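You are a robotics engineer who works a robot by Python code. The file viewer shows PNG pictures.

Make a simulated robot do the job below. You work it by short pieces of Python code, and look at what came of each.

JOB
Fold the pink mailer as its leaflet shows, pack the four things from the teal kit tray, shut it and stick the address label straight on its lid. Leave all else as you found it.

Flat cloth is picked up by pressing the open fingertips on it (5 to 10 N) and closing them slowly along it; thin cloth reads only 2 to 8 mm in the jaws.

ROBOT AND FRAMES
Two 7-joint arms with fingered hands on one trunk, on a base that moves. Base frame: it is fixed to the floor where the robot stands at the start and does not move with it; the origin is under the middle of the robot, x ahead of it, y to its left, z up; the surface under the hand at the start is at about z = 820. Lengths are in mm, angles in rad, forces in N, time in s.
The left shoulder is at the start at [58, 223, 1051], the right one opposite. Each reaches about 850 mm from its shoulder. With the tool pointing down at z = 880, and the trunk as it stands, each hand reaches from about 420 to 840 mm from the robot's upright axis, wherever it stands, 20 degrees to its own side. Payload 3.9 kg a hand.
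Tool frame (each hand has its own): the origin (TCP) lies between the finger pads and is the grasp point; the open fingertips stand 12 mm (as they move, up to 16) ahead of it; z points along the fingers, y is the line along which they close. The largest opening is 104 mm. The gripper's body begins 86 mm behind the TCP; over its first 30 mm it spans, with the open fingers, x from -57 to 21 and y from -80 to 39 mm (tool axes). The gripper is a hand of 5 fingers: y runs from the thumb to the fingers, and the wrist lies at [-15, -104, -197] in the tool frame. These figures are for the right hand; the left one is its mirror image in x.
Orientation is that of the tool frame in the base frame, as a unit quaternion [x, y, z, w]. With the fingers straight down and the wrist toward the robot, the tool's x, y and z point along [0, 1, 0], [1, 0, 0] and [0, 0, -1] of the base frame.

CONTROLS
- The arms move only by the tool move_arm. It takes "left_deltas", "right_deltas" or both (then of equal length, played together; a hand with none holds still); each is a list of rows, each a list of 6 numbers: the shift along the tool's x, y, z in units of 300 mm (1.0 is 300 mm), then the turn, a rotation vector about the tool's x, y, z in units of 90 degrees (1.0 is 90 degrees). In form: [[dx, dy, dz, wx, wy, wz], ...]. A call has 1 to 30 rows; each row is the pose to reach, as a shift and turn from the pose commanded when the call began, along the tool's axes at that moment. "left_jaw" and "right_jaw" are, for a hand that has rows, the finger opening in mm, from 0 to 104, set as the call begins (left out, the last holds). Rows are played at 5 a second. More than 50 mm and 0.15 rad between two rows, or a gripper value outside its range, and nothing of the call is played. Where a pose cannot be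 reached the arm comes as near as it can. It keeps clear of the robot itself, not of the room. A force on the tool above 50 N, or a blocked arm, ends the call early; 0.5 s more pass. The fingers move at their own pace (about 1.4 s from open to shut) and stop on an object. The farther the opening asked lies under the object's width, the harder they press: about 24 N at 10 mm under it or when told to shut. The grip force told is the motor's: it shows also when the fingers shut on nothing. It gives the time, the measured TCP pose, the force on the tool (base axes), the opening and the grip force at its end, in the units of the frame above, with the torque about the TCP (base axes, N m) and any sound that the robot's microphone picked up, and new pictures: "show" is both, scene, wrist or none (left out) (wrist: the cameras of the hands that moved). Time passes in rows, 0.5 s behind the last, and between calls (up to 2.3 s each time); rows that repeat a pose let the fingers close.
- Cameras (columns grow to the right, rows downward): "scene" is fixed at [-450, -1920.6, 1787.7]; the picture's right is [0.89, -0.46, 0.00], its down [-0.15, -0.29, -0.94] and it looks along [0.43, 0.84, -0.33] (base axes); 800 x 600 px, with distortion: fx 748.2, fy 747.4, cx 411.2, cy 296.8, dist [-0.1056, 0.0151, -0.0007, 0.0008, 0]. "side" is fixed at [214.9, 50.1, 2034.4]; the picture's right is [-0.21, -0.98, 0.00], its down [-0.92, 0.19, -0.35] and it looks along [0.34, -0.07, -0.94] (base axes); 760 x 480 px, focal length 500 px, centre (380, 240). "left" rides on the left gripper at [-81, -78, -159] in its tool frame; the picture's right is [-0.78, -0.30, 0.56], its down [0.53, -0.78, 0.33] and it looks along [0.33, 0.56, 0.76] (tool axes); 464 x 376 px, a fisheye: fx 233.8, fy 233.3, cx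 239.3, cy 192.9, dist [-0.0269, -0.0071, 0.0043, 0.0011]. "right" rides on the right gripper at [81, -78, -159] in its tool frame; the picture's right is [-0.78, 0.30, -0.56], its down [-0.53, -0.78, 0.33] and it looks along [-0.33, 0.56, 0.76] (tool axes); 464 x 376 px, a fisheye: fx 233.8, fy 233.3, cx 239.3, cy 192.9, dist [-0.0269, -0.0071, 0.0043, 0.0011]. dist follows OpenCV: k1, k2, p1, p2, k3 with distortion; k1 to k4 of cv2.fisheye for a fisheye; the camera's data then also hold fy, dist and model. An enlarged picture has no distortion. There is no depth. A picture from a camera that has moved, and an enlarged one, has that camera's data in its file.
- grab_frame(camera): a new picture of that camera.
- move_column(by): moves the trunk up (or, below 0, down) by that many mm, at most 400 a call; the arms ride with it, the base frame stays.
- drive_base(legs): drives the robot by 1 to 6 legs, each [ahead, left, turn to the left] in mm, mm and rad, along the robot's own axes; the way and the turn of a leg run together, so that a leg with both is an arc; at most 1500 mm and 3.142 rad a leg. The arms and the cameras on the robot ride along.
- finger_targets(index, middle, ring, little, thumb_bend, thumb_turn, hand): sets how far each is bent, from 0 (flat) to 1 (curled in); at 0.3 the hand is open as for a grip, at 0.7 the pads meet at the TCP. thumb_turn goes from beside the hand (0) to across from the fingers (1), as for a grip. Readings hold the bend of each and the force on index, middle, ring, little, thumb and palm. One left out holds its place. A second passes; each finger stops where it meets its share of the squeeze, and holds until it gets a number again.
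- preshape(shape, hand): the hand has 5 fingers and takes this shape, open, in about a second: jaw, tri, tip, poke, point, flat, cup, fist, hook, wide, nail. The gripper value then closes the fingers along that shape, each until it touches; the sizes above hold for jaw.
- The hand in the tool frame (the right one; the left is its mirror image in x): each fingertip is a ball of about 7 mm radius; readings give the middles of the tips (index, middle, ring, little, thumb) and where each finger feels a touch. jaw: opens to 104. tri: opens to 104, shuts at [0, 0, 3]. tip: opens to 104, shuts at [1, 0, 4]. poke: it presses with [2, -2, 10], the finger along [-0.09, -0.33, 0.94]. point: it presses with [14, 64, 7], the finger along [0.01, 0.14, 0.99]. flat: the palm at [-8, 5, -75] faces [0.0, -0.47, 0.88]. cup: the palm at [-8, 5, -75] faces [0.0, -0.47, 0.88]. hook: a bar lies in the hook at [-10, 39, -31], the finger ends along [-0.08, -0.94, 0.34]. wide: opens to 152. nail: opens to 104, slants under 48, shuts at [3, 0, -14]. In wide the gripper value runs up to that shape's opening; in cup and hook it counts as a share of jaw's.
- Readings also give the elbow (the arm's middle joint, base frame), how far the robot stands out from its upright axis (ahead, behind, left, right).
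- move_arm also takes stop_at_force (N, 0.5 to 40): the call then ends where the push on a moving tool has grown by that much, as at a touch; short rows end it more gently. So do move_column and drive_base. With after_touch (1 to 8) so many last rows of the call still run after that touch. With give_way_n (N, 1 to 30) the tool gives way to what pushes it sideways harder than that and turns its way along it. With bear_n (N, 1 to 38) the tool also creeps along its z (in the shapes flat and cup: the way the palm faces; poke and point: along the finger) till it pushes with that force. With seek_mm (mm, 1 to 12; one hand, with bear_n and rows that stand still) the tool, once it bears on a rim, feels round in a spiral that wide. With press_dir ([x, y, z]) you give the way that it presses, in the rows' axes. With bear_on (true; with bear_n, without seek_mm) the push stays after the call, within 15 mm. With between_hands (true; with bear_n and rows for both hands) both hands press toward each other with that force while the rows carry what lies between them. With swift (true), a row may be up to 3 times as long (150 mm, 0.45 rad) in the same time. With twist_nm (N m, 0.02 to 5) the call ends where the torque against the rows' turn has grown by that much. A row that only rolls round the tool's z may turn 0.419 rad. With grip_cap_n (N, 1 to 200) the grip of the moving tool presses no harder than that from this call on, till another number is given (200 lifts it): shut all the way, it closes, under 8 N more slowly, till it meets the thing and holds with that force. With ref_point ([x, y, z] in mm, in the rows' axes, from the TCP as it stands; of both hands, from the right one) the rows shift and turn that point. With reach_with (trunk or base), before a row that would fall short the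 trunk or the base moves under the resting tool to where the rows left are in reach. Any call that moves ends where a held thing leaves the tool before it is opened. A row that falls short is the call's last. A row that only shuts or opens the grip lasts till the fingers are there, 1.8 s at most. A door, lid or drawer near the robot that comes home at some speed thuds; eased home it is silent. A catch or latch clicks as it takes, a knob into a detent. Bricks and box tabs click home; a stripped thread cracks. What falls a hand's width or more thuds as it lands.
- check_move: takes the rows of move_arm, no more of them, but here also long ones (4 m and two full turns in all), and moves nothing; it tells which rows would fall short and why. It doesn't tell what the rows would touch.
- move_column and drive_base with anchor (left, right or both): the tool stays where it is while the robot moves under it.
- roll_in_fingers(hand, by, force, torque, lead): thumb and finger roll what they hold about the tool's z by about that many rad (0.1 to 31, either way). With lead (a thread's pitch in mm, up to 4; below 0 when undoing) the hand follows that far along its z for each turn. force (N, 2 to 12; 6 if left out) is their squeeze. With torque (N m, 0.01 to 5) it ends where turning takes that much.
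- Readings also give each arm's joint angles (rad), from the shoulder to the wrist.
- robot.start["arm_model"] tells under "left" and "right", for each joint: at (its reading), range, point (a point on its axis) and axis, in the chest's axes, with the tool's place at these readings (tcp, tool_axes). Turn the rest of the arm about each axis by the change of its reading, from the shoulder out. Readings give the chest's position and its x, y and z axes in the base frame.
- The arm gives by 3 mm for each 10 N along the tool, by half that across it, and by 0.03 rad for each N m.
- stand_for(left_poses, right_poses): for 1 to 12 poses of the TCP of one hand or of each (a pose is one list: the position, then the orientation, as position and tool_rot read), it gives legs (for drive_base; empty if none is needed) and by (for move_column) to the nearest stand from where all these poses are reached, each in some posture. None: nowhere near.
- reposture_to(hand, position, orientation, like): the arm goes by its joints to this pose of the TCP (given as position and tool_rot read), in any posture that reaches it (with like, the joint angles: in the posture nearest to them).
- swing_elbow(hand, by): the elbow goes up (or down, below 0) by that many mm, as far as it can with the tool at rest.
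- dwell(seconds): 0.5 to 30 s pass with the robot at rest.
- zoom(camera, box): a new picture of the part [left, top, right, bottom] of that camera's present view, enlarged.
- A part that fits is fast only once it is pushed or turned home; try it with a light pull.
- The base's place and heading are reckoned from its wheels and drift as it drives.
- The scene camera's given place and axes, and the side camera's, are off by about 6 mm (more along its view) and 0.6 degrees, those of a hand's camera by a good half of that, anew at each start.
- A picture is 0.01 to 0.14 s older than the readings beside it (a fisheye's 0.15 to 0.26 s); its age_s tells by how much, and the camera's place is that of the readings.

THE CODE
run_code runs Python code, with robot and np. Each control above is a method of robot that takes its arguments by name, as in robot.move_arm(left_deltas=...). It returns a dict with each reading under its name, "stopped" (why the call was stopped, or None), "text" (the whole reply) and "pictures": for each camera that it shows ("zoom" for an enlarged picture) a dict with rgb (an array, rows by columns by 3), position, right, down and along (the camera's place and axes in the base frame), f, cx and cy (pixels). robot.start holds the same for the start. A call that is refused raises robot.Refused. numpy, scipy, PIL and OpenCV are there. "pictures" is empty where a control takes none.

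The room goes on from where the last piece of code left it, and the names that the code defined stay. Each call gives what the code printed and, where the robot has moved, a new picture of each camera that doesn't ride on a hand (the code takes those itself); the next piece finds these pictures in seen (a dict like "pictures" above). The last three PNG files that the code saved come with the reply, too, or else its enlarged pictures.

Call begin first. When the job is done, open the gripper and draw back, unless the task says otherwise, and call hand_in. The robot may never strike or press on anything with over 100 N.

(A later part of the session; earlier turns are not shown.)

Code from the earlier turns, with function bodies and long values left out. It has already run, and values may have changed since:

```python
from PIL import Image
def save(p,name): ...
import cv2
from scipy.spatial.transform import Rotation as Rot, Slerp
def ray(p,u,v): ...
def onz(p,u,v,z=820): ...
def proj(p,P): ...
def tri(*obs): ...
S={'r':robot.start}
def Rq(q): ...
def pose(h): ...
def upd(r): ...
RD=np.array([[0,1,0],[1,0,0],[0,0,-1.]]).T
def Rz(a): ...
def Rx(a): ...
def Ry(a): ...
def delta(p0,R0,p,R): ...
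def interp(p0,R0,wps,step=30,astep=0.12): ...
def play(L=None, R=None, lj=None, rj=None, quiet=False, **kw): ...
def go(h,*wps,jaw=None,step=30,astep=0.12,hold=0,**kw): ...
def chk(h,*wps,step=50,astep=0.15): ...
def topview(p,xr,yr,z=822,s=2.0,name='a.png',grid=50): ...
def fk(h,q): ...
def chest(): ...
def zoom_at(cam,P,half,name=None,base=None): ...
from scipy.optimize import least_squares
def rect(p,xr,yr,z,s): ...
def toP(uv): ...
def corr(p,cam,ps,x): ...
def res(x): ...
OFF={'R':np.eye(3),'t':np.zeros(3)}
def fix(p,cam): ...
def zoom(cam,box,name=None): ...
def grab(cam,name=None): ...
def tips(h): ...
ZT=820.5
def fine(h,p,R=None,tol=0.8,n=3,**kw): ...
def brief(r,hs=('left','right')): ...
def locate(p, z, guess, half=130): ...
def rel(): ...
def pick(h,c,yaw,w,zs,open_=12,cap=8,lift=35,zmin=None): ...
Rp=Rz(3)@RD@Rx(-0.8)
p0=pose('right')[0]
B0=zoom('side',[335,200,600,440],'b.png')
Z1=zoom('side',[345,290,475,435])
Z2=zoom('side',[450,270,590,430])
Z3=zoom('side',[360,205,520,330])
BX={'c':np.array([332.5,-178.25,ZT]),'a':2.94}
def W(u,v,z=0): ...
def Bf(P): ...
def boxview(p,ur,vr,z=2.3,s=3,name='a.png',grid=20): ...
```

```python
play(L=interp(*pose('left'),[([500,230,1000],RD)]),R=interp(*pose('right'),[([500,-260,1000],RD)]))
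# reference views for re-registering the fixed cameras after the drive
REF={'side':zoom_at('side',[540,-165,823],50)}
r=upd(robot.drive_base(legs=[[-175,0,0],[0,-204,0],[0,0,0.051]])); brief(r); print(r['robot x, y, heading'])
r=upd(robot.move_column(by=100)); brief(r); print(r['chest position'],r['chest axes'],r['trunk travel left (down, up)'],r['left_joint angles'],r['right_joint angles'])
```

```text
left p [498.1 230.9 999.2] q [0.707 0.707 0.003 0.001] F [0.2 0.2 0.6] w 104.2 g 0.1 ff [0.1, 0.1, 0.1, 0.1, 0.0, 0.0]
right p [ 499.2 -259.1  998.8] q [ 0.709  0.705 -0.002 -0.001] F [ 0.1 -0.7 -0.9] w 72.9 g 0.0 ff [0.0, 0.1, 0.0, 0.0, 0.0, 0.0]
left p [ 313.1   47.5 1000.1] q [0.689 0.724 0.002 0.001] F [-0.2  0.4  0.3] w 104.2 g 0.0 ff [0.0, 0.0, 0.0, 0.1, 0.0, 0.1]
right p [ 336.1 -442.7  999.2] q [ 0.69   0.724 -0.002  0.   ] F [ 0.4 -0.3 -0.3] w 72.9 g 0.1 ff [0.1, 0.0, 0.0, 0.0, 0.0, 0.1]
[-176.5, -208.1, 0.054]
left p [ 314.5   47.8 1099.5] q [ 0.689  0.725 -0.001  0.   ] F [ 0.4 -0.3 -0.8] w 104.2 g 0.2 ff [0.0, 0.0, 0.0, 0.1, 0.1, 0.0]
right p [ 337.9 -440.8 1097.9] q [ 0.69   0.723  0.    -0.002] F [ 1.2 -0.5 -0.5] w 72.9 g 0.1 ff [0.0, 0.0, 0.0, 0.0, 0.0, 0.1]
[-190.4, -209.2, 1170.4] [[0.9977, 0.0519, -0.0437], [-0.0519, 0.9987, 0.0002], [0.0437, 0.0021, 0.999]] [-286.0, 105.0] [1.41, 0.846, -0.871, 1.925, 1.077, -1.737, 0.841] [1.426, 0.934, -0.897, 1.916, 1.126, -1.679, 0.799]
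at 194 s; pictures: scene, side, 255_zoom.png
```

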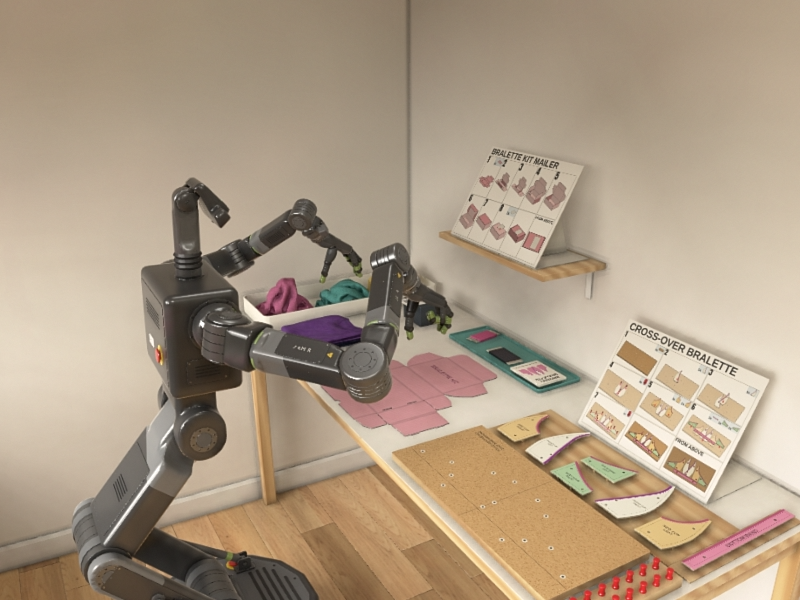

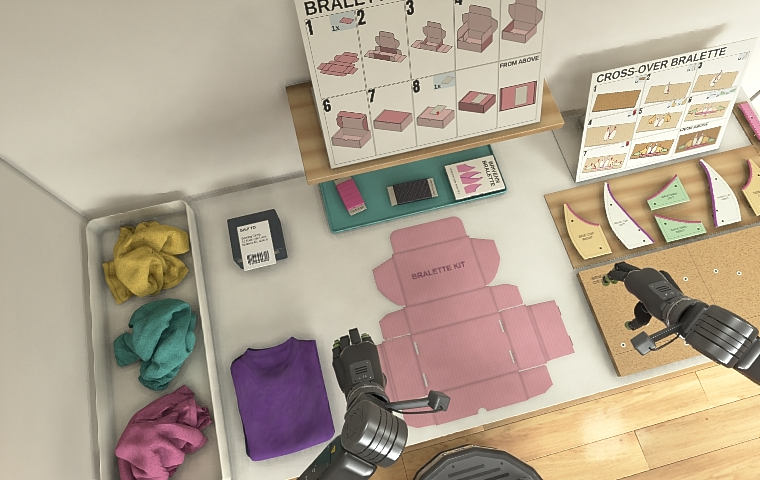

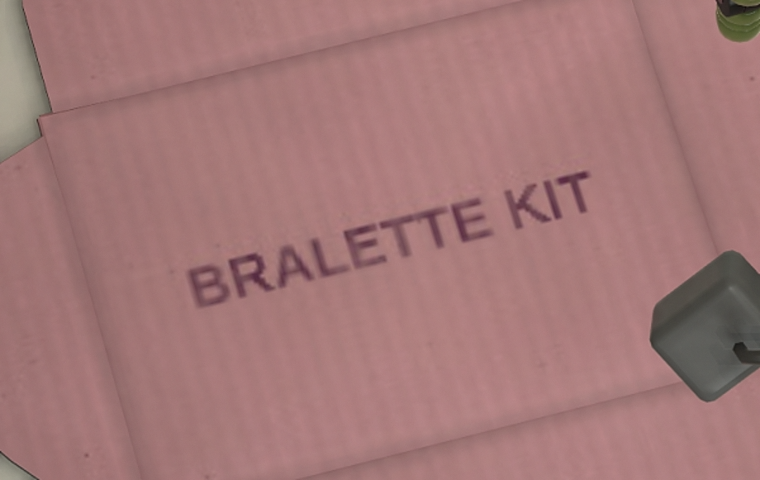

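```python
def RB(yaw=0,pitch=0,roll=0):
    # tool down, wrist toward robot; roll about tool y, pitch>0 swings the fingertips forward (wrist lower), yaw about vertical
    return Rz(BX['a']+yaw)@Ry(-pitch)@Rx(roll)@RD
def go2(L,R,step=30,astep=0.12,hold=0,**kw):
    a=interp(*pose('left'),L,step,astep) if L else None; b=interp(*pose('right'),R,step,astep) if R else None
    if a: a+= [a[-1]]*hold
    if b: b+= [b[-1]]*hold
    return play(L=a,R=b,**kw)
go2([(W(-10,190,130),RB())],[(W(-10,-190,130),RB())],hold=2)
pl=zoom_at('left',W(0,80,2),100); pr=zoom_at('right',W(0,-80,2),100)
a=boxview(pl,(-90,90),(20,140),s=5,name=None); b=boxview(pr,(-90,90),(-140,-20),s=5,name=None)
Image.fromarray(np.hstack([a,b])).save('a.png')
```

```text
left p [309.7  13.2 950.8] q [0.689 0.725 0.    0.001] F [ 0.2  0.  -0. ] w 104.2 g 0.0 ff [0.0, 0.1, 0.0, 0.0, 0.1, 0.0]
right p [ 332.1 -370.3  949.7] q [ 0.689  0.725 -0.001  0.001] F [ 0.1  0.2 -0.3] w 72.9 g 0.0 ff [0.0, 0.0, 0.1, 0.0, 0.0, 0.1]
at 196 s; pictures: scene, side, a.png
```

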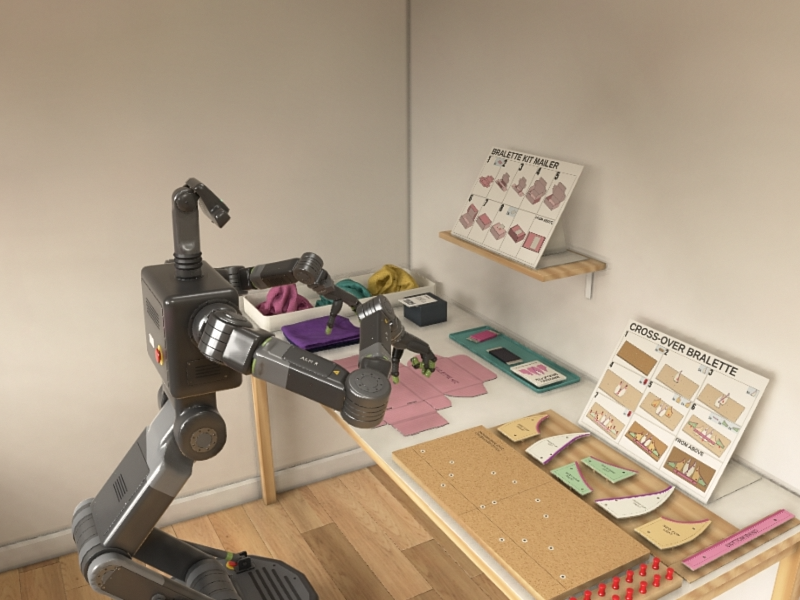

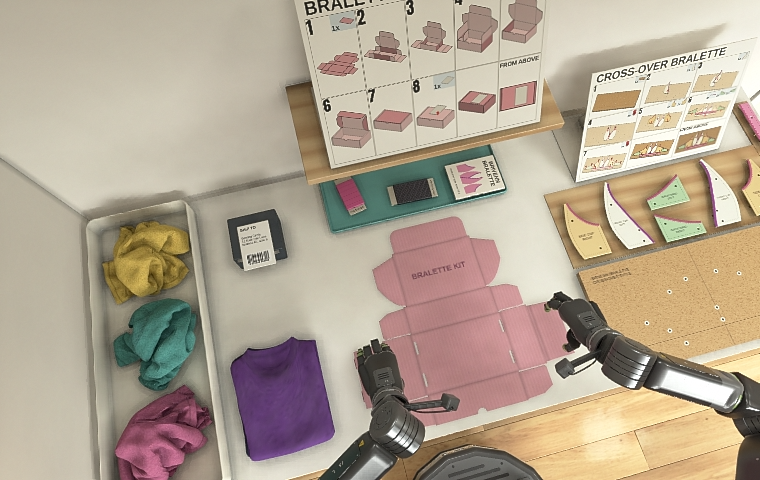

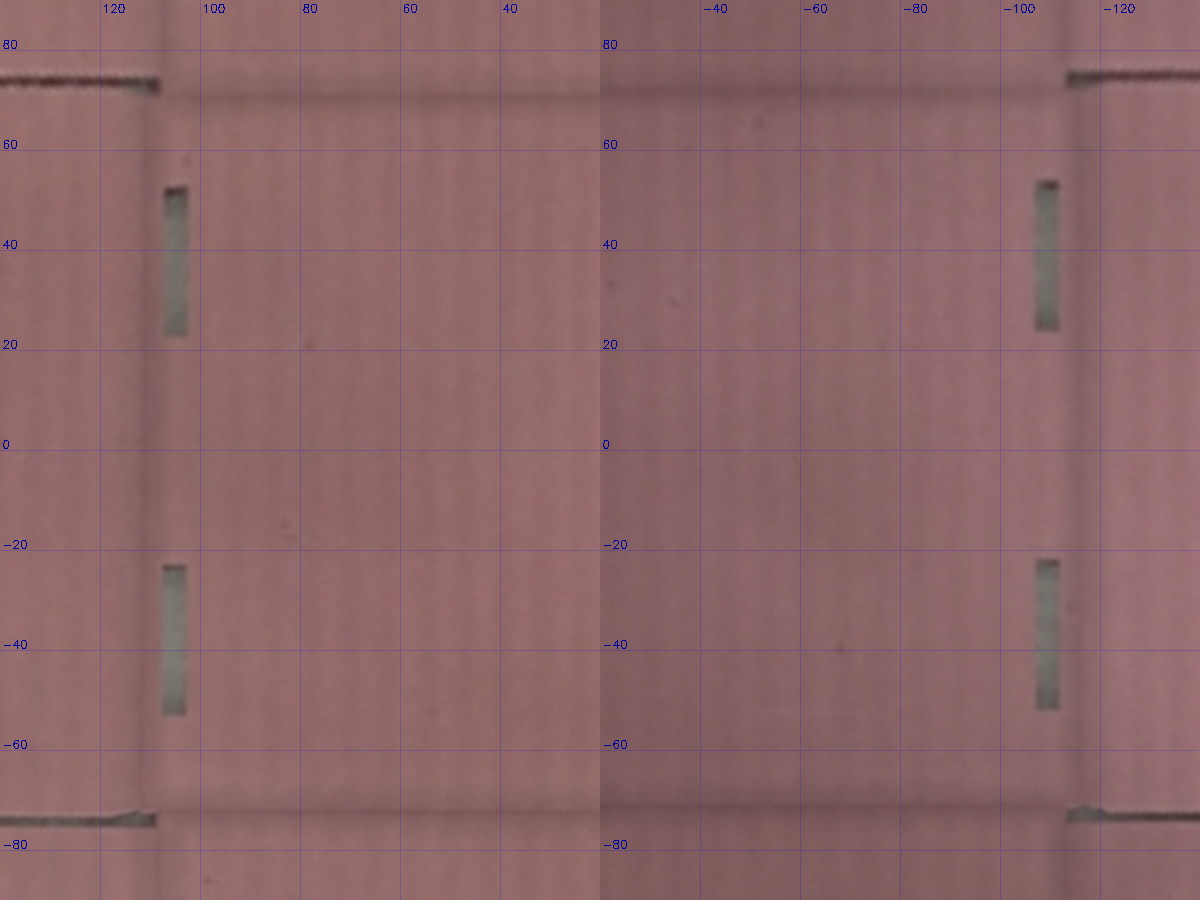

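```python
def shift_off(du,dv,da):
    R=Rz(da); c=BX['c'].copy(); cn=W(du,dv,0)
    OFF['t']=R@(OFF['t']-c)+cn; OFF['R']=R@OFF['R']; BX['c']=cn; BX['a']+=da
shift_off(0.4,-2.2,0.3)
def planeview(p,O,ex,ey,xr,yr,s=4,grid=20):
    xs=xr[0]+np.arange(int((xr[1]-xr[0])*s))/s; ys=yr[0]+np.arange(int((yr[1]-yr[0])*s))/s
    Y,X=np.meshgrid(ys,xs,indexing='ij'); P=O+X.ravel()[:,None]*ex+Y.ravel()[:,None]*ey
    uv=proj(p,P).astype(np.float32).reshape(*X.shape,2); im=cv2.remap(p['rgb'],uv[...,0],uv[...,1],cv2.INTER_CUBIC).copy(); ov=im.copy()
    for x in range(int(np.ceil(xr[0]/grid))*grid,int(xr[1]),grid):
        u=int((x-xr[0])*s); cv2.line(ov,(u,0),(u,im.shape[0]),(0,0,255),1)
        for I in (im,ov): cv2.putText(I,str(x),(u+2,12),0,0.36,(0,0,200),1)
    for y in range(int(np.ceil(yr[0]/grid))*grid,int(yr[1]),grid):
        v=int((y-yr[0])*s); cv2.line(ov,(0,v),(im.shape[1],v),(0,0,255),1)
        for I in (im,ov): cv2.putText(I,str(y),(2,v-2),0,0.36,(0,0,200),1)
    return cv2.addWeighted(im,0.75,ov,0.25,0)
P=np.array([420,-400,1000.]); d=P-np.array([0,0,-60])-np.array([-450,-1920.6,1787.7]); d/=np.linalg.norm(d)
ey=np.cross(d,[0,0,1.]); ey/=np.linalg.norm(ey); Rv=np.stack([d,ey,np.cross(d,ey)],1); print(Rv)
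t=chk('right',(P,Rv)); go('right',(P,Rv))
def hv(h='right',s=2.6,yr=(-210,30),xr=(-130,130)):
    p,R=pose(h); z=zoom_at('scene',p-R[:,2]*80,75); return planeview(z,p,R[:,1],R[:,2],xr,yr,s=s)
ims=[]
for sh in ('poke','point'):
    r=upd(robot.preshape(shape=sh,hand='right')); print(sh,r['right_fingertips'],r['right_bend']); ims.append(hv())
r=upd(robot.finger_targets(index=0,hand='right')); print(r['right_fingertips'],r['right_bend']); ims.append(hv())
r=upd(robot.preshape(shape='nail',hand='right')); r=go('right',pose('right')[0],jaw=46,hold=5,quiet=True); print(r['right_fingertips'],r['right_bend']); ims.append(hv())
Image.fromarray(np.vstack([np.hstack(ims[:2]),np.hstack(ims[2:])])).save('a.png')
p,R=pose('right'); z=zoom_at('scene',p,25); Image.fromarray(planeview(z,p,R[:,1],R[:,2],(-75,75),(-55,15),s=8,grid=10)).save('b.png')
```

```text
[[ 0.459  0.868 -0.19 ]
 [ 0.802 -0.497 -0.333]
 [-0.384  0.    -0.923]]
5 rows: every row is in reach
right fingertips at the last pose, as now bent (base frame): [[460.0, -415.0, 994.0], [451.0, -430.0, 1001.0], [412.0, -398.0, 1063.0], [406.0, -404.0, 1072.0], [380.0, -379.0, 998.0]]
right p [ 419.1 -399.1 1000.6] q [ 0.848  0.492 -0.171  0.099] F [ 1.   1.  -0.9] w 72.9 g 0.1 ff [0.0, 0.1, 0.0, 0.0, 0.0, 0.1]
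poke [[2.1, 4.2, 4.4], [-8.7, -2.9, -44.5], [-24.8, -6.7, -49.5], [-38.0, -8.3, -57.4], [10.8, 1.2, -37.1]] [0.7, 0.91, 0.91, 0.93, 1.0, 0.94]
point [[13.3, 60.8, 2.2], [-10.0, -7.6, -55.1], [-24.7, -10.3, -57.2], [-37.7, -10.9, -63.1], [19.6, 37.3, -22.7]] [0.27, 0.98, 0.96, 0.97, 0.9, 0.59]
[[7.5, 60.3, 1.6], [-10.1, -7.0, -58.2], [-24.8, -10.6, -62.2], [-37.1, -10.2, -67.5], [17.7, 31.1, -26.8]] [0.29, 1.0, 1.0, 1.0, 1.0, 0.87]
[[0.1, 28.7, -13.6], [-9.3, -3.2, -46.6], [-24.6, -7.1, -55.1], [-35.7, -8.3, -62.8], [1.3, -30.9, -15.1]] [0.61, 0.93, 0.95, 0.96, 0.4, 1.0]
at 206 s; pictures: scene, side, a.png, b.png
```

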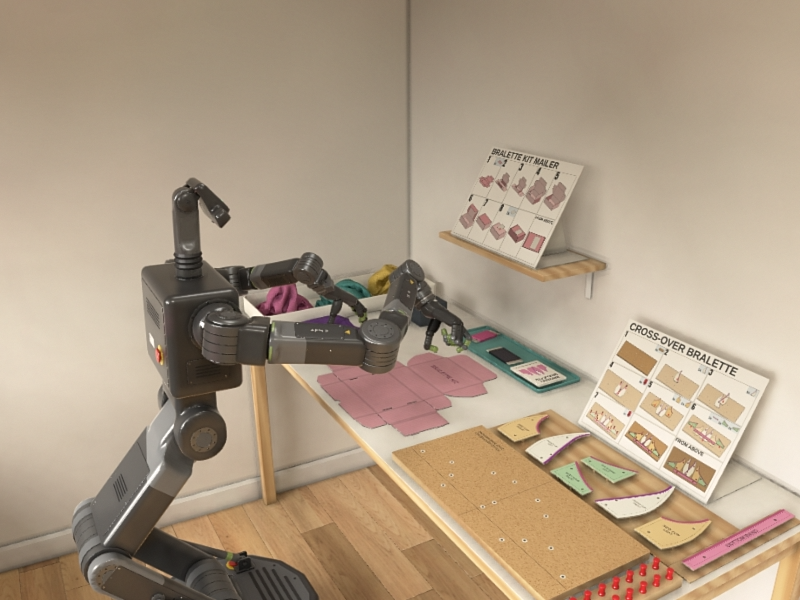

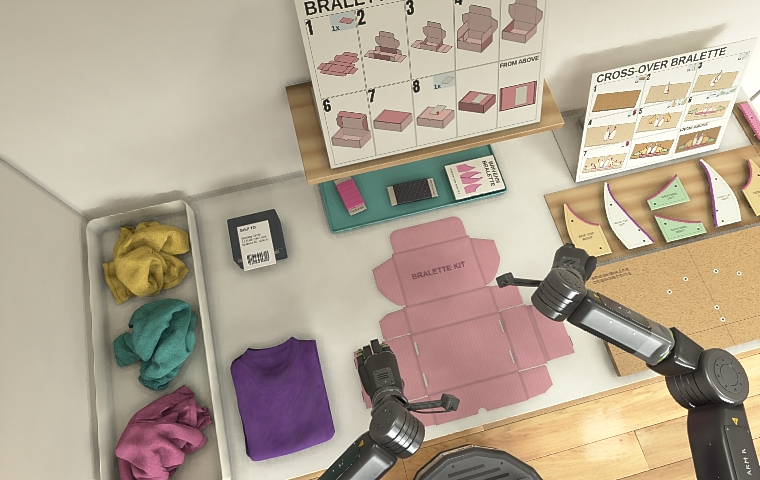

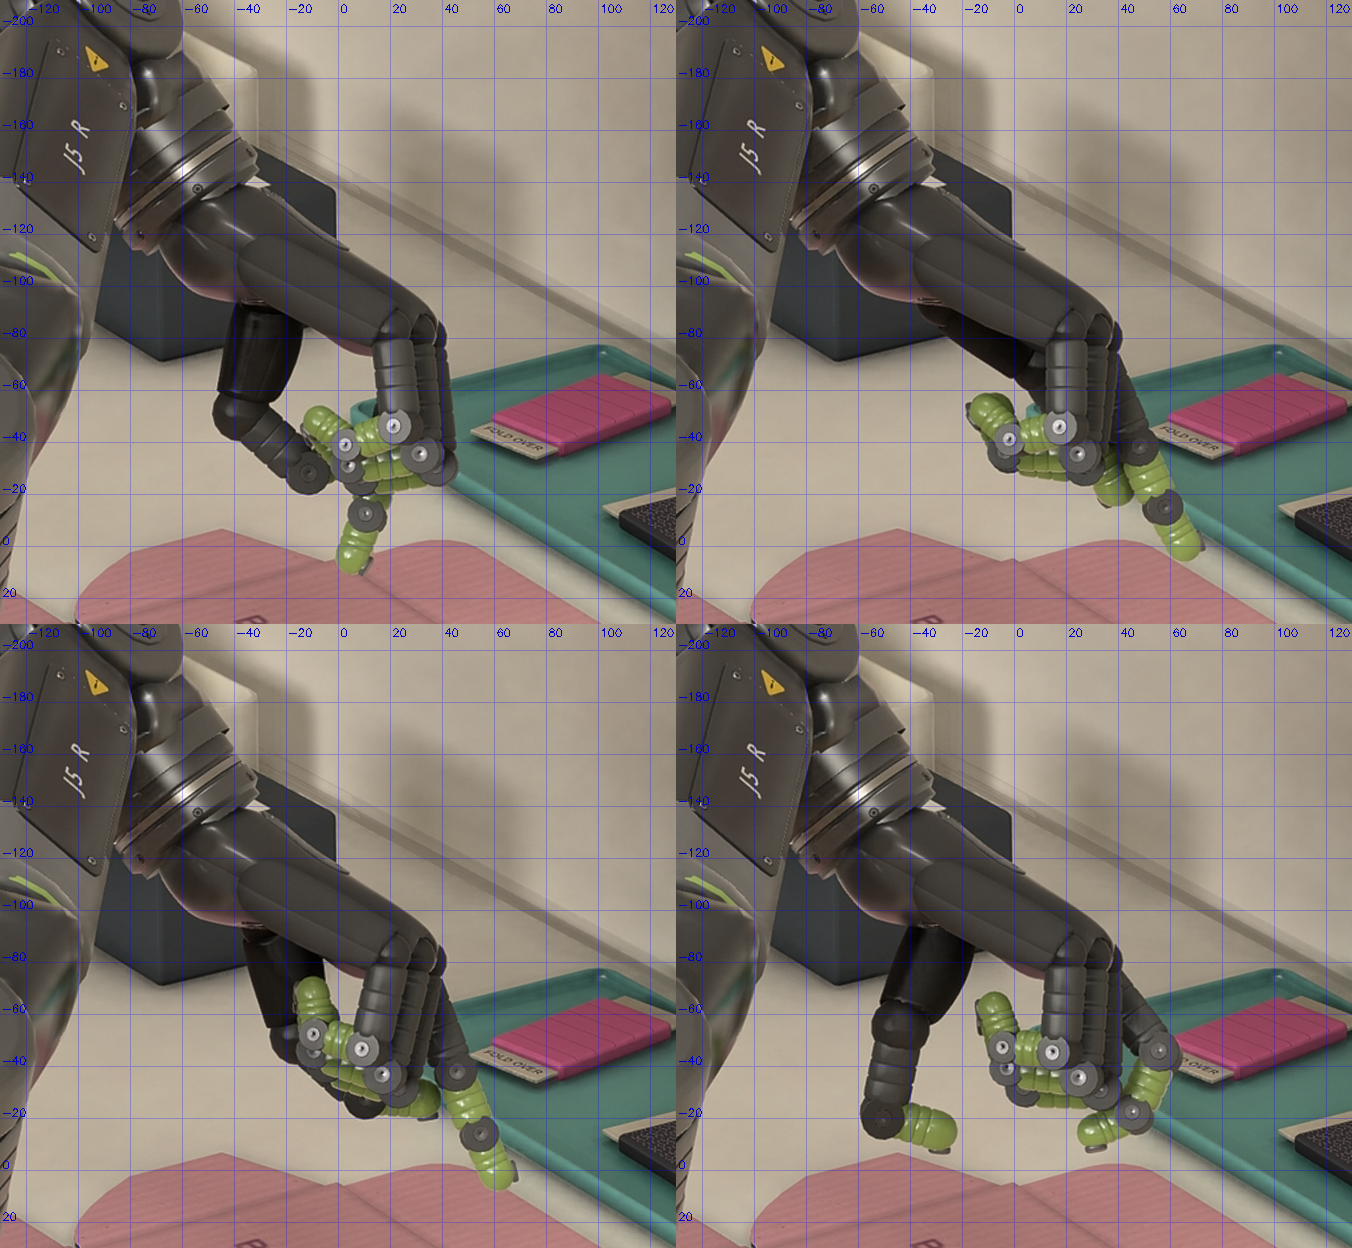

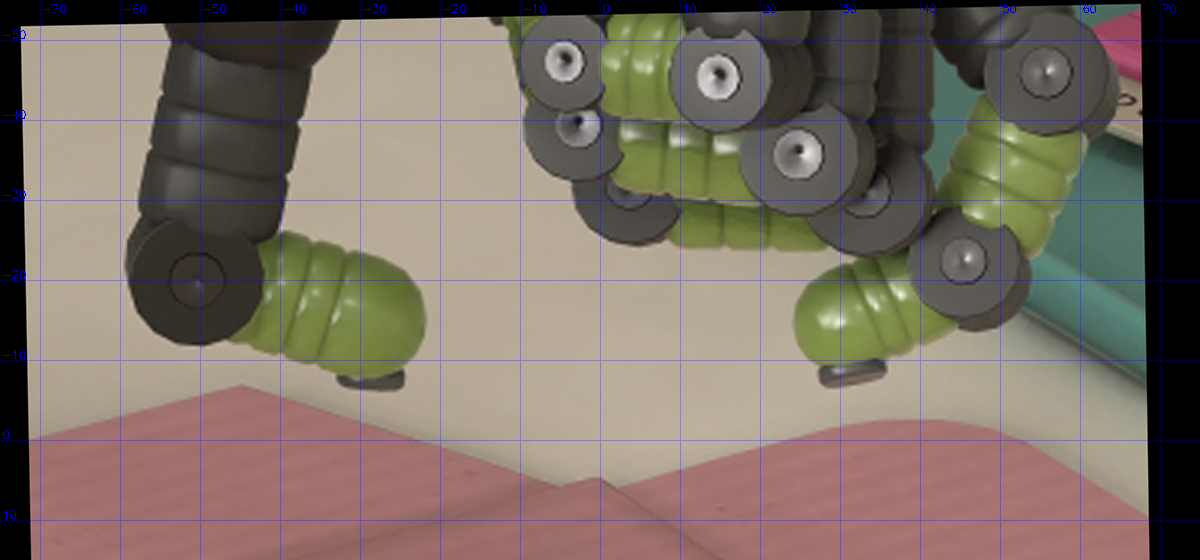

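```python
def tipoff(h,i): return np.array(S['r'][h+'_fingertips'][i])
def at_tip(h,i,P,R): return (np.array(P)-R@tipoff(h,i),R)
r=upd(robot.preshape(shape='poke',hand='left'))
RL=RB(-70)
chk('left',at_tip('left',0,W(-15,70,60),RL),at_tip('left',0,W(-15,70,8),RL))
go('left',at_tip('left',0,W(-15,70,60),RL),at_tip('left',0,W(-15,70,22),RL))
r=upd(robot.finger_targets(index=1.0,hand='right')); print(r['right_fingertips'],r['right_bend'])
RR=RB(0)
chk('right',at_tip('right',4,W(-160,-50,90),RR),at_tip('right',4,W(-160,-50,8),RR))
print('table edge u',Bf(onz(grab('side'),500,416,ZT)))
```

```text
11 rows: every row is in reach
left fingertips at the last pose, as now bent (base frame): [[317.0, -112.0, 828.0], [324.0, -102.0, 876.0], [337.0, -92.0, 884.0], [348.0, -86.0, 890.0], [308.0, -112.0, 871.0]]
left p [ 316.5 -106.6  847.4] q [ 0.98   0.199  0.003 -0.003] F [-0.3 -0.9  0.1] w 0.3 g 0.2 ff [0.0, 0.1, 0.1, 0.1, 0.1, 0.0]
[[7.3, 17.6, -18.2], [-9.3, -3.2, -46.6], [-24.6, -7.1, -55.1], [-35.7, -8.3, -62.8], [1.3, -30.9, -15.1]] [0.73, 0.93, 0.95, 0.96, 0.4, 1.0]
8 rows: every row is in reach
right fingertips at the last pose, as now bent (base frame): [[224.0, -230.0, 832.0], [204.0, -247.0, 861.0], [201.0, -263.0, 869.0], [201.0, -274.0, 876.0], [177.0, -238.0, 829.0]]
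table edge u [-157.244  -36.132    0.   ]
at 212 s; pictures: scene, side
```

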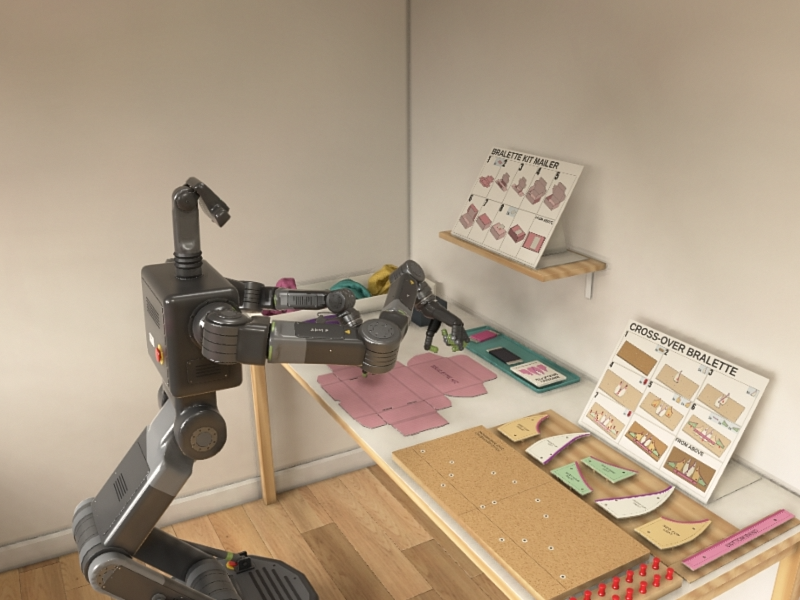

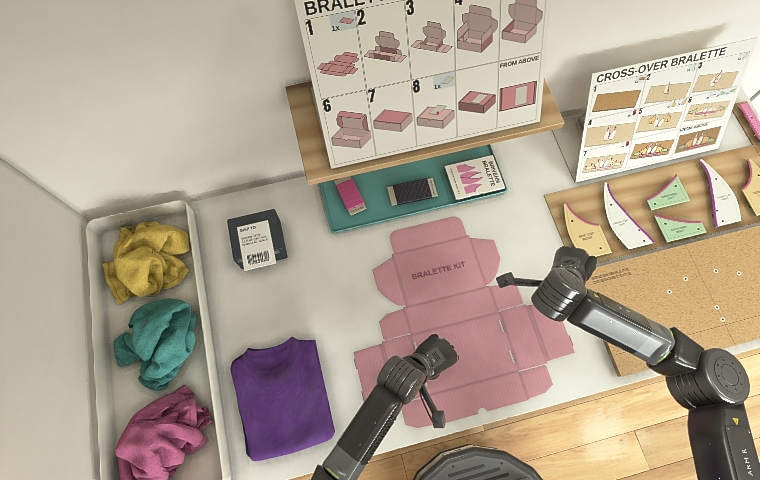

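```python
def press(h,n=8,depth=25):
    p,R=pose(h)
    r=go(h,p-[0,0,depth],step=3,stop_at_force=2,quiet=True)
    p,R=pose(h)
    r=go(h,p,hold=6,bear_n=n,bear_on=True,press_dir=[float(x) for x in R.T@[0,0,-1.]])
    print('tip',Bf(tips(h)[0])); return r
r=press('left'); print(r['right_fingertips'],r['right_bend'])
go('right',at_tip('right',4,W(-153,-50,90),RR)); print(S['r']['right_fingertips'],S['r']['right_bend'])
go('right',at_tip('right',4,W(-153,-50,22),RR),step=15); fine('right',*at_tip('right',4,W(-153,-50,22),RR))
print(Bf(tips('right')))
zoom_at('scene',W(-130,-50,20),45,'a.png');zoom_at('left',W(-130,-50,20),70,'b.png');zoom_at('right',W(-130,-50,10),60,'c.png');
```

```text
left p [ 316.2 -108.9  833.4] q [0.98  0.2   0.004 0.   ] F [-0.4 -0.2  7.1] w 0.3 g 0.1 ff [9.0, 0.0, 0.0, 0.0, 0.0, 0.1]
tip [-14.833  72.029  10.283]
[[5.7, -6.1, -51.1], [-9.3, -3.2, -46.6], [-24.6, -7.1, -55.1], [-35.7, -8.3, -62.8], [1.3, -30.9, -15.1]] [0.95, 0.93, 0.95, 0.96, 0.4, 1.0]
right p [ 214.5 -238.3  896.4] q [0.687 0.727 0.    0.   ] F [-0.9 -0.1 -0.3] w 35.4 g 0.1 ff [0.0, 0.0, 0.0, 0.1, 0.0, 0.0]
[[5.8, -4.2, -58.6], [-9.3, -3.2, -46.6], [-24.6, -7.1, -55.1], [-35.7, -8.3, -62.8], [1.3, -30.9, -15.1]] [1.0, 0.93, 0.95, 0.96, 0.4, 1.0]
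right p [ 214.2 -236.7  827.8] q [0.687 0.727 0.    0.001] F [0.8 0.5 0.6] w 35.4 g 0.1 ff [0.0, 0.1, 0.0, 0.0, 0.1, 0.1]
right fine err [-0.9 -1.2 -0.3]
[[-127.42   -46.585   65.187]
 [-126.429  -61.688   53.191]
 [-130.396  -76.977   61.682]
 [-131.649  -88.073   69.379]
 [-154.009  -51.013   21.612]]
at 223 s; pictures: scene, side, a.png, b.png, c.png
```

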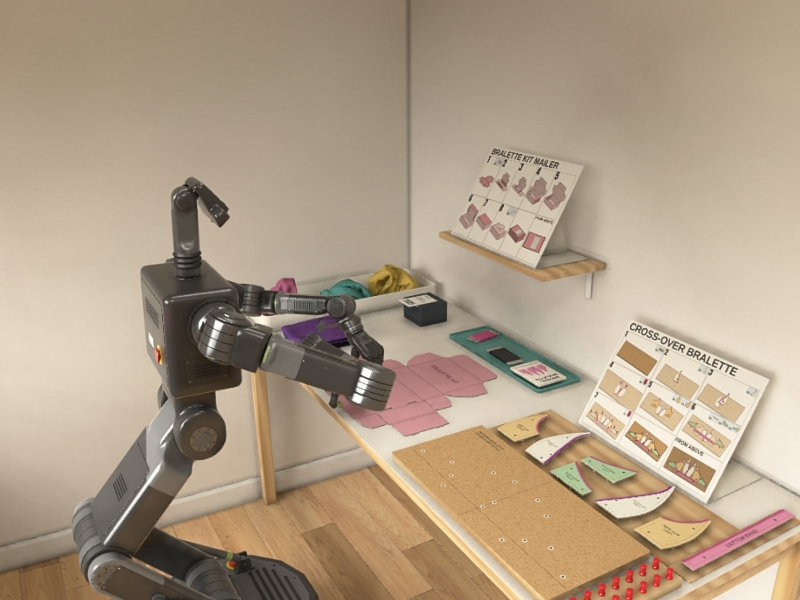

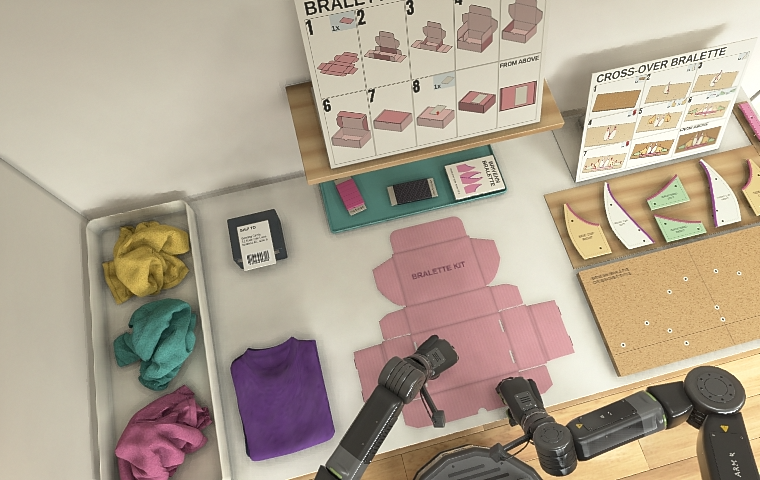

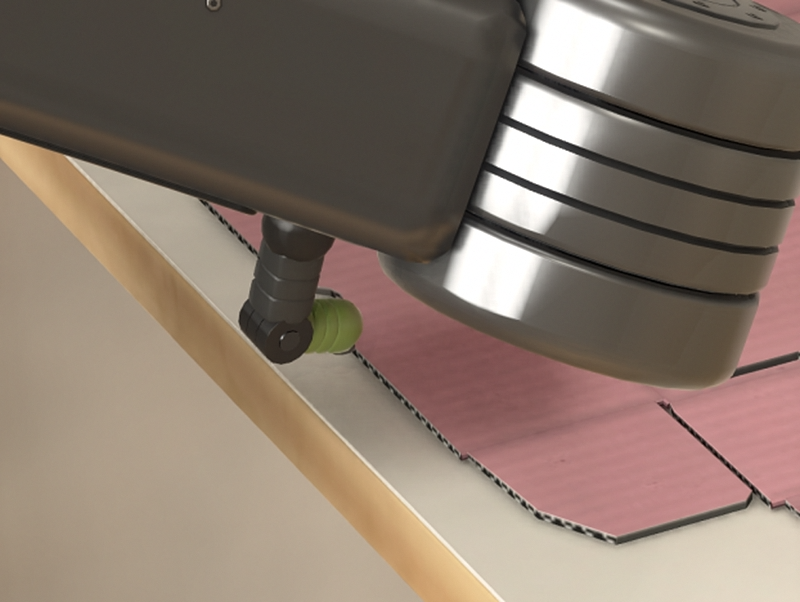

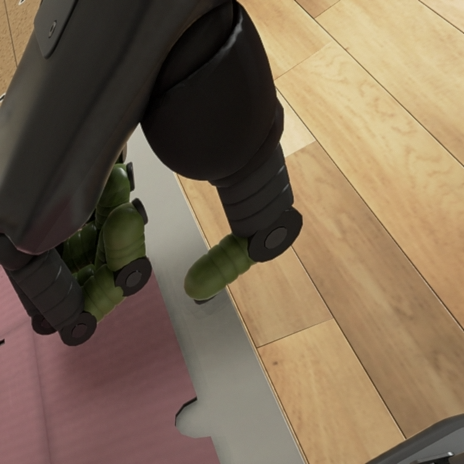

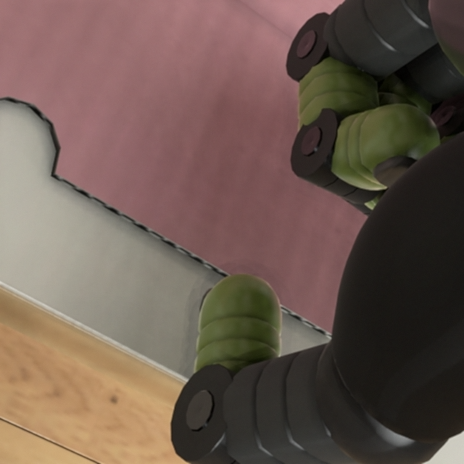

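```python
def st(h,i,r=None):
    r=r or S['r']; print(h,'tip',np.round(Bf(tips(h)[i]),1),'F',np.round(np.array(r.get(h+'_mean force',r[h+'_force']))@Rz(BX['a']),1),'ff',r[h+'_finger forces'],r['stopped'] or '')
    snd=[l for l in r['text'].split('\n') if 'sound' in l or 'heard' in l or 'click' in l]
    if snd: print(snd)
r=go('right',at_tip('right',4,W(-153,-50,2),RR),step=2,stop_at_force=1.5,quiet=True,grip_cap_n=200); st('right',4)
U=Rz(BX['a'])[:,0]; V=Rz(BX['a'])[:,1]; Zv=np.array([0,0,1.])
for k in range(4):
    r=go('right',pose('right')[0]+U*3.5,step=1.2,hold=2,bear_n=2.5,quiet=True); st('right',4)
st('left',0)
zoom_at('scene',W(-130,-50,10),25,'a.png');zoom_at('left',W(-135,-50,5),40,'b.png');zoom_at('right',W(-135,-50,5),40,'c.png');
```

```text
right tip [-152.   -50.1    8. ] F [-0.2 -0.4  1.3] ff [0.0, 0.0, 0.0, 0.0, 1.3, 0.0] stopped in row 8 (right hand): the force on the tool changed by as much as was asked; the commanded pose now lies on the row's line, as far along as the tool got
right tip [-148.9  -50.     7.6] F [-0.9  0.2  2.4] ff [0.1, 0.0, 0.0, 0.1, 2.5, 0.1] 
right tip [-145.   -50.4    8.6] F [-1.  -0.2  2.7] ff [0.0, 0.0, 0.0, 0.0, 2.6, 0.0] 
right tip [-143.6  -51.6    7.9] F [-2.7 -0.1  2.6] ff [0.0, 0.0, 0.0, 0.1, 3.8, 0.1] 
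right tip [-141.1  -50.3    7.1] F [-4.1 -1.1  2.4] ff [0.0, 0.0, 0.1, 0.0, 4.8, 0.0] 
left tip [-17.5  79.9  10.4] F [2.4 0.7 7.5] ff [7.9, 0.0, 0.0, 0.0, 0.0, 0.0]
at 230 s; pictures: scene, side, a.png, b.png, c.png
```

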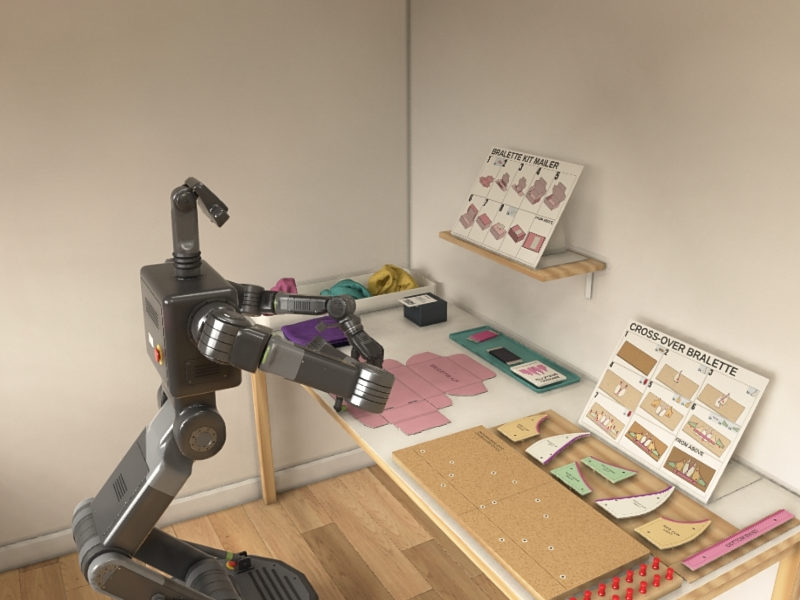

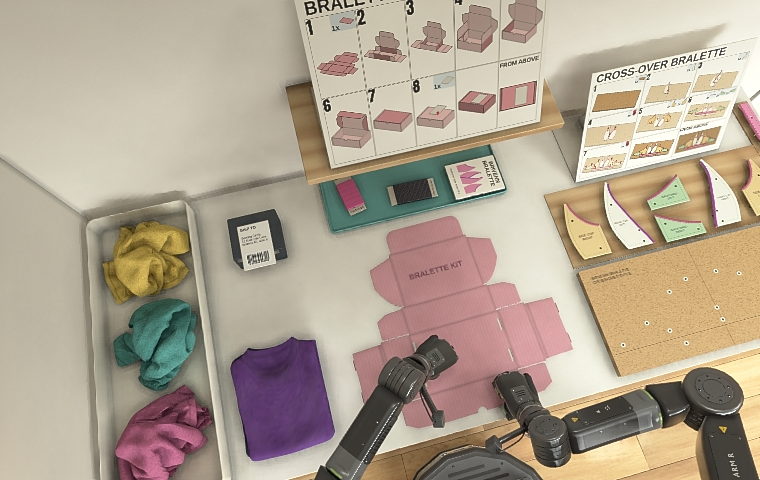

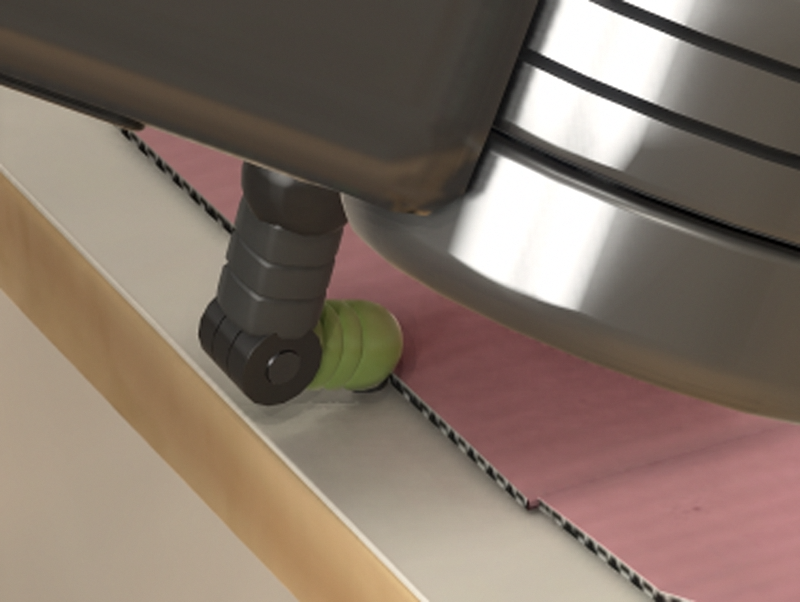

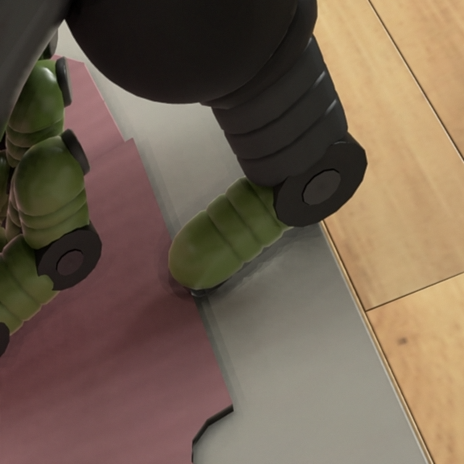

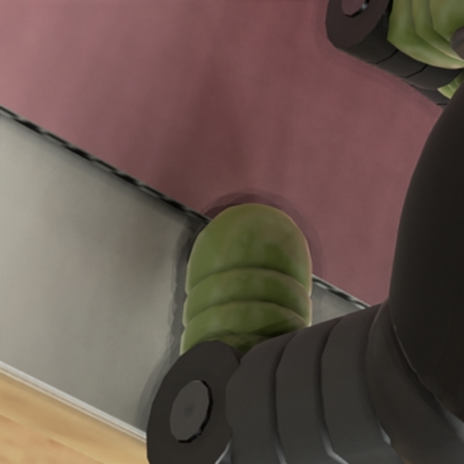

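```python
for k in range(3):
    r=go('right',pose('right')[0]+Zv*3+U*0.7,step=1,hold=2,quiet=True); st('right',4)
zoom_at('scene',W(-130,-50,10),25,'a.png');zoom_at('left',W(-135,-50,5),40,'b.png');
```

```text
right tip [-137.9  -50.6    8.7] F [-3.1 -0.7 -0.7] ff [0.0, 0.1, 0.0, 0.0, 3.1, 0.0] 
right tip [-137.1  -50.1   12.3] F [-2.5 -0.1 -0.8] ff [0.0, 0.0, 0.1, 0.1, 1.9, 0.0] 
right tip [-135.8  -50.    16. ] F [ 0.2 -0.2 -0.1] ff [0.0, 0.0, 0.0, 0.0, 0.0, 0.1]
at 234 s; pictures: scene, side, a.png, b.png
```

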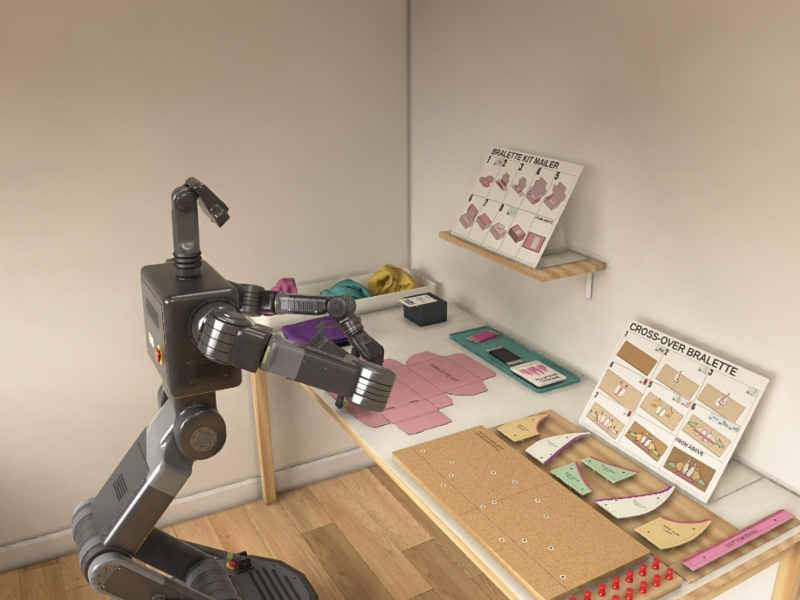

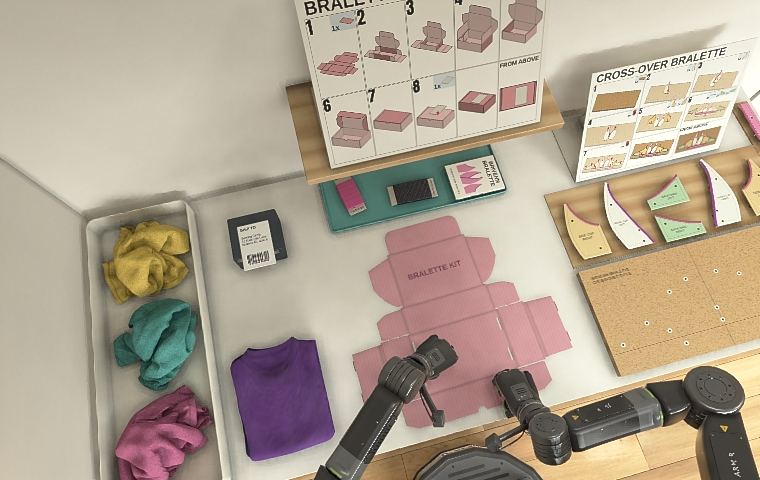

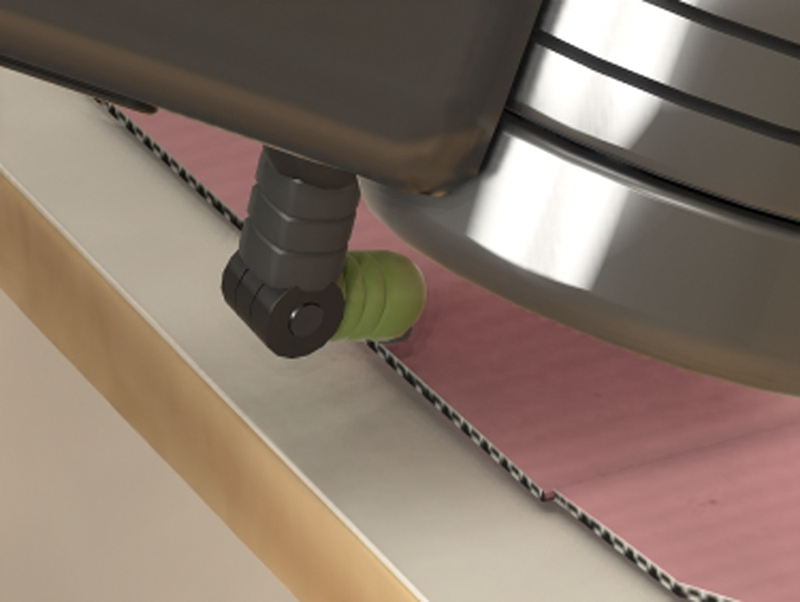

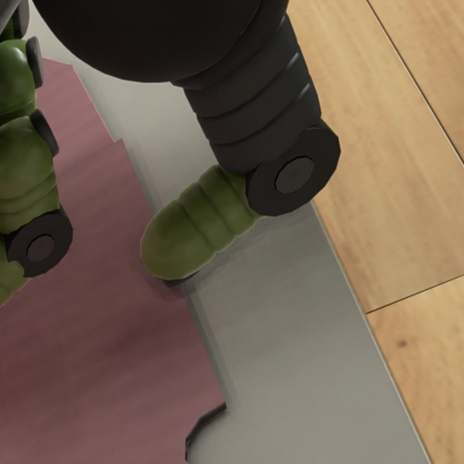

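```python
go('right',pose('right')[0]-U*20+Zv*30,pose('right')[0]-U*20-V*100+Zv*80,quiet=True)
# panel model in flat box coordinates: name: (parent, hinge point, hinge axis, polygon)
PAN={'base':(None,None,None,[(72,114),(72,-114),(-72,-114),(-72,114)])}
for nm,sg in (('F',-1),('B',1)):
    PAN[nm]=('base',(sg*72,0),(0,-sg),[(sg*72,111),(sg*140,111),(sg*140,-111),(sg*72,-111)])
    for sn,s2 in (('L',1),('R',-1)):
        PAN['e'+nm+sn]=(nm,(0,s2*111),(s2,0),[(sg*a,s2*b) for a,b in [(75.5,111),(75.5,174),(79,178),(122,178),(135,153),(138,111)]])
for sn,s2 in (('L',1),('R',-1)):
    PAN['s'+sn]=('base',(0,s2*114),(s2,0),[(a,s2*b) for a,b in [(73,114),(73,182.5),(-73,182.5),(-73,114)]])
    PAN['r'+sn]=('s'+sn,(0,s2*182.5),(s2,0),[(a,s2*b) for a,b in [(69,182.5),(69,189.5),(-69,189.5),(-69,182.5)]])
    PAN['i'+sn]=('r'+sn,(0,s2*189.5),(s2,0),[(a,s2*b) for a,b in [(69,189.5),(66,255),(51,255),(50,258),(26,258),(25,255),(-25,255),(-26,258),(-50,258),(-51,255),(-66,255),(-69,189.5)]])
PAN['lid']=('B',(140,0),(0,-1),[(140,103),(280,103),(280,-103),(140,-103)])
PAN['tuck']=('lid',(280,0),(0,-1),[(280,98),(322,98),(336,92),(342,78),(342,-78),(336,-92),(322,-98),(280,-98)])
for sn,s2 in (('L',1),('R',-1)):
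    PAN['d'+sn]=('lid',(0,s2*103),(s2,0),[(a,s2*b) for a,b in [(142,103),(148,120),(160,133),(180,149),(201,161.5),(252,161.5),(273,103)]])
ANG={k:0. for k in PAN}
def xf(nm,A=None):
    A=A or ANG; par,hp,ax,_=PAN[nm]
    if par is None: return np.eye(3),np.zeros(3)
    R0,t0=xf(par,A); hp=np.array([hp[0],hp[1],1.2]); R=Rot.from_rotvec(np.array([ax[0],ax[1],0.])*np.radians(A[nm])).as_matrix()
    return R0@R,R0@(hp-R@hp)+t0
def PB(nm,u,v,z=1.2,A=None):
    R,t=xf(nm,A); return R@np.array([u,v,z])+t
def PW(nm,u,v,z=1.2,A=None): return W(*PB(nm,u,v,z,A))
def overlay(p,name=None,A=None,only=None):
    im=p['rgb'].copy()
    for nm,(par,hp,ax,poly) in PAN.items():
        if only and nm not in only: continue
        P=np.array([PW(nm,a,b,1.2,A) for a,b in poly]); P=np.vstack([np.linspace(P[i-1],P[i],6) for i in range(len(P))])
        if np.any((P-p['position'])@p['along']<20): continue
        cv2.polylines(im,[np.round(proj(p,P)*16).astype(np.int32)],True,(255,255,0),1,cv2.LINE_AA,4)
    if name: Image.fromarray(im).save(name)
    return im
def pinkmask(im):
    f=im.astype(float); return (f[...,0]-f[...,1])/(f.sum(2)+1)
def fit_flat(p,parts,z=2.3,rng=12,apply=True):
    # fit blank pose to outline edges of panels that lie flat
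    segs=[]
    E={'slots':[((a,s*105),(b,s*105),(0,s)) for s in(1,-1) for a,b in((25,51),(-51,-25))]+[((a,s*109.6),(b,s*109.6),(0,-s)) for s in(1,-1) for a,b in((25,51),(-51,-25))],
       'L':[((-22,255),(22,255),(0,1)),((68.7,195),(66.2,250),(1,0)),((-68.7,195),(-66.2,250),(-1,0))],
       'R':[((-22,-255),(22,-255),(0,-1)),((68.7,-195),(66.2,-250),(1,0)),((-68.7,-195),(-66.2,-250),(-1,0))],
       'lid':[((342,-70),(342,70),(1,0)),((205,161.5),(248,161.5),(0,1)),((205,-161.5),(248,-161.5),(0,-1))],
       'F':[((-140,15),(-140,105),(-1,0)),((-140,-15),(-140,-105),(-1,0))]}
    m=cv2.GaussianBlur(pinkmask(p['rgb']).astype(np.float32),(0,0),0.7); tot=np.zeros(3); keep=dict(BX)
    for it,rg in enumerate((rng,5,3)):
        A=[];b=[]
        for k in parts:
            for p0,p1,n in E[k]:
                if k=='slots' and it==0: continue
                for t in np.linspace(0,1,8):
                    q=np.array(p0)*(1-t)+np.array(p1)*t; ds=np.arange(-rg,rg,0.25); n=np.array(n,float)
                    uv=proj(p,[W(*(q+n*d),z) for d in ds]).astype(np.float32)
                    val=cv2.remap(m,uv[None,:,0],uv[None,:,1],cv2.INTER_LINEAR)[0]; g=val[:-6]-val[6:]; i=int(np.argmax(g))
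                    if g[i]>0.035 and val[i]>0.07: A.append([n[0],n[1],(-q[1]*n[0]+q[0]*n[1])/57.3]); b.append(ds[i+3])
        A=np.array(A);b=np.array(b); x=least_squares(lambda x:A@x-b,np.zeros(3),loss='cauchy',f_scale=(3,1,0.6)[it]).x
        BX['c']=W(x[0],x[1],0); BX['a']+=x[2]; tot+=x
    print('fit shift',np.round(tot,2),'n',len(b),'med res',round(float(np.median(abs(A@x-b))),2),'->',BX)
    if not apply: BX.update(keep)
    global U,V; U=Rz(BX['a'])[:,0]; V=Rz(BX['a'])[:,1]
p=zoom('side',[335,200,600,440]); fit_flat(p,['L','R','lid','slots','F'],rng=20); overlay(p,'a.png'); st('left',0); print(S['r']['left_fingertips'][0],S['r']['left_bend'])
```

```text
fit shift [3.68 3.1  1.92] n 80 med res 0.22 -> {'c': array([ 336.506, -177.125,  820.5  ]), 'a': np.float64(5.164853524574816)}
left tip [-18.5  77.7  10.5] F [0.8 0.3 8.6] ff [8.8, 0.0, 0.0, 0.1, 0.0, 0.0] 
[-3.7, -9.6, -2.0] [0.75, 0.93, 0.95, 0.96, 1.0, 1.0]
at 236 s; pictures: scene, side, a.png
```

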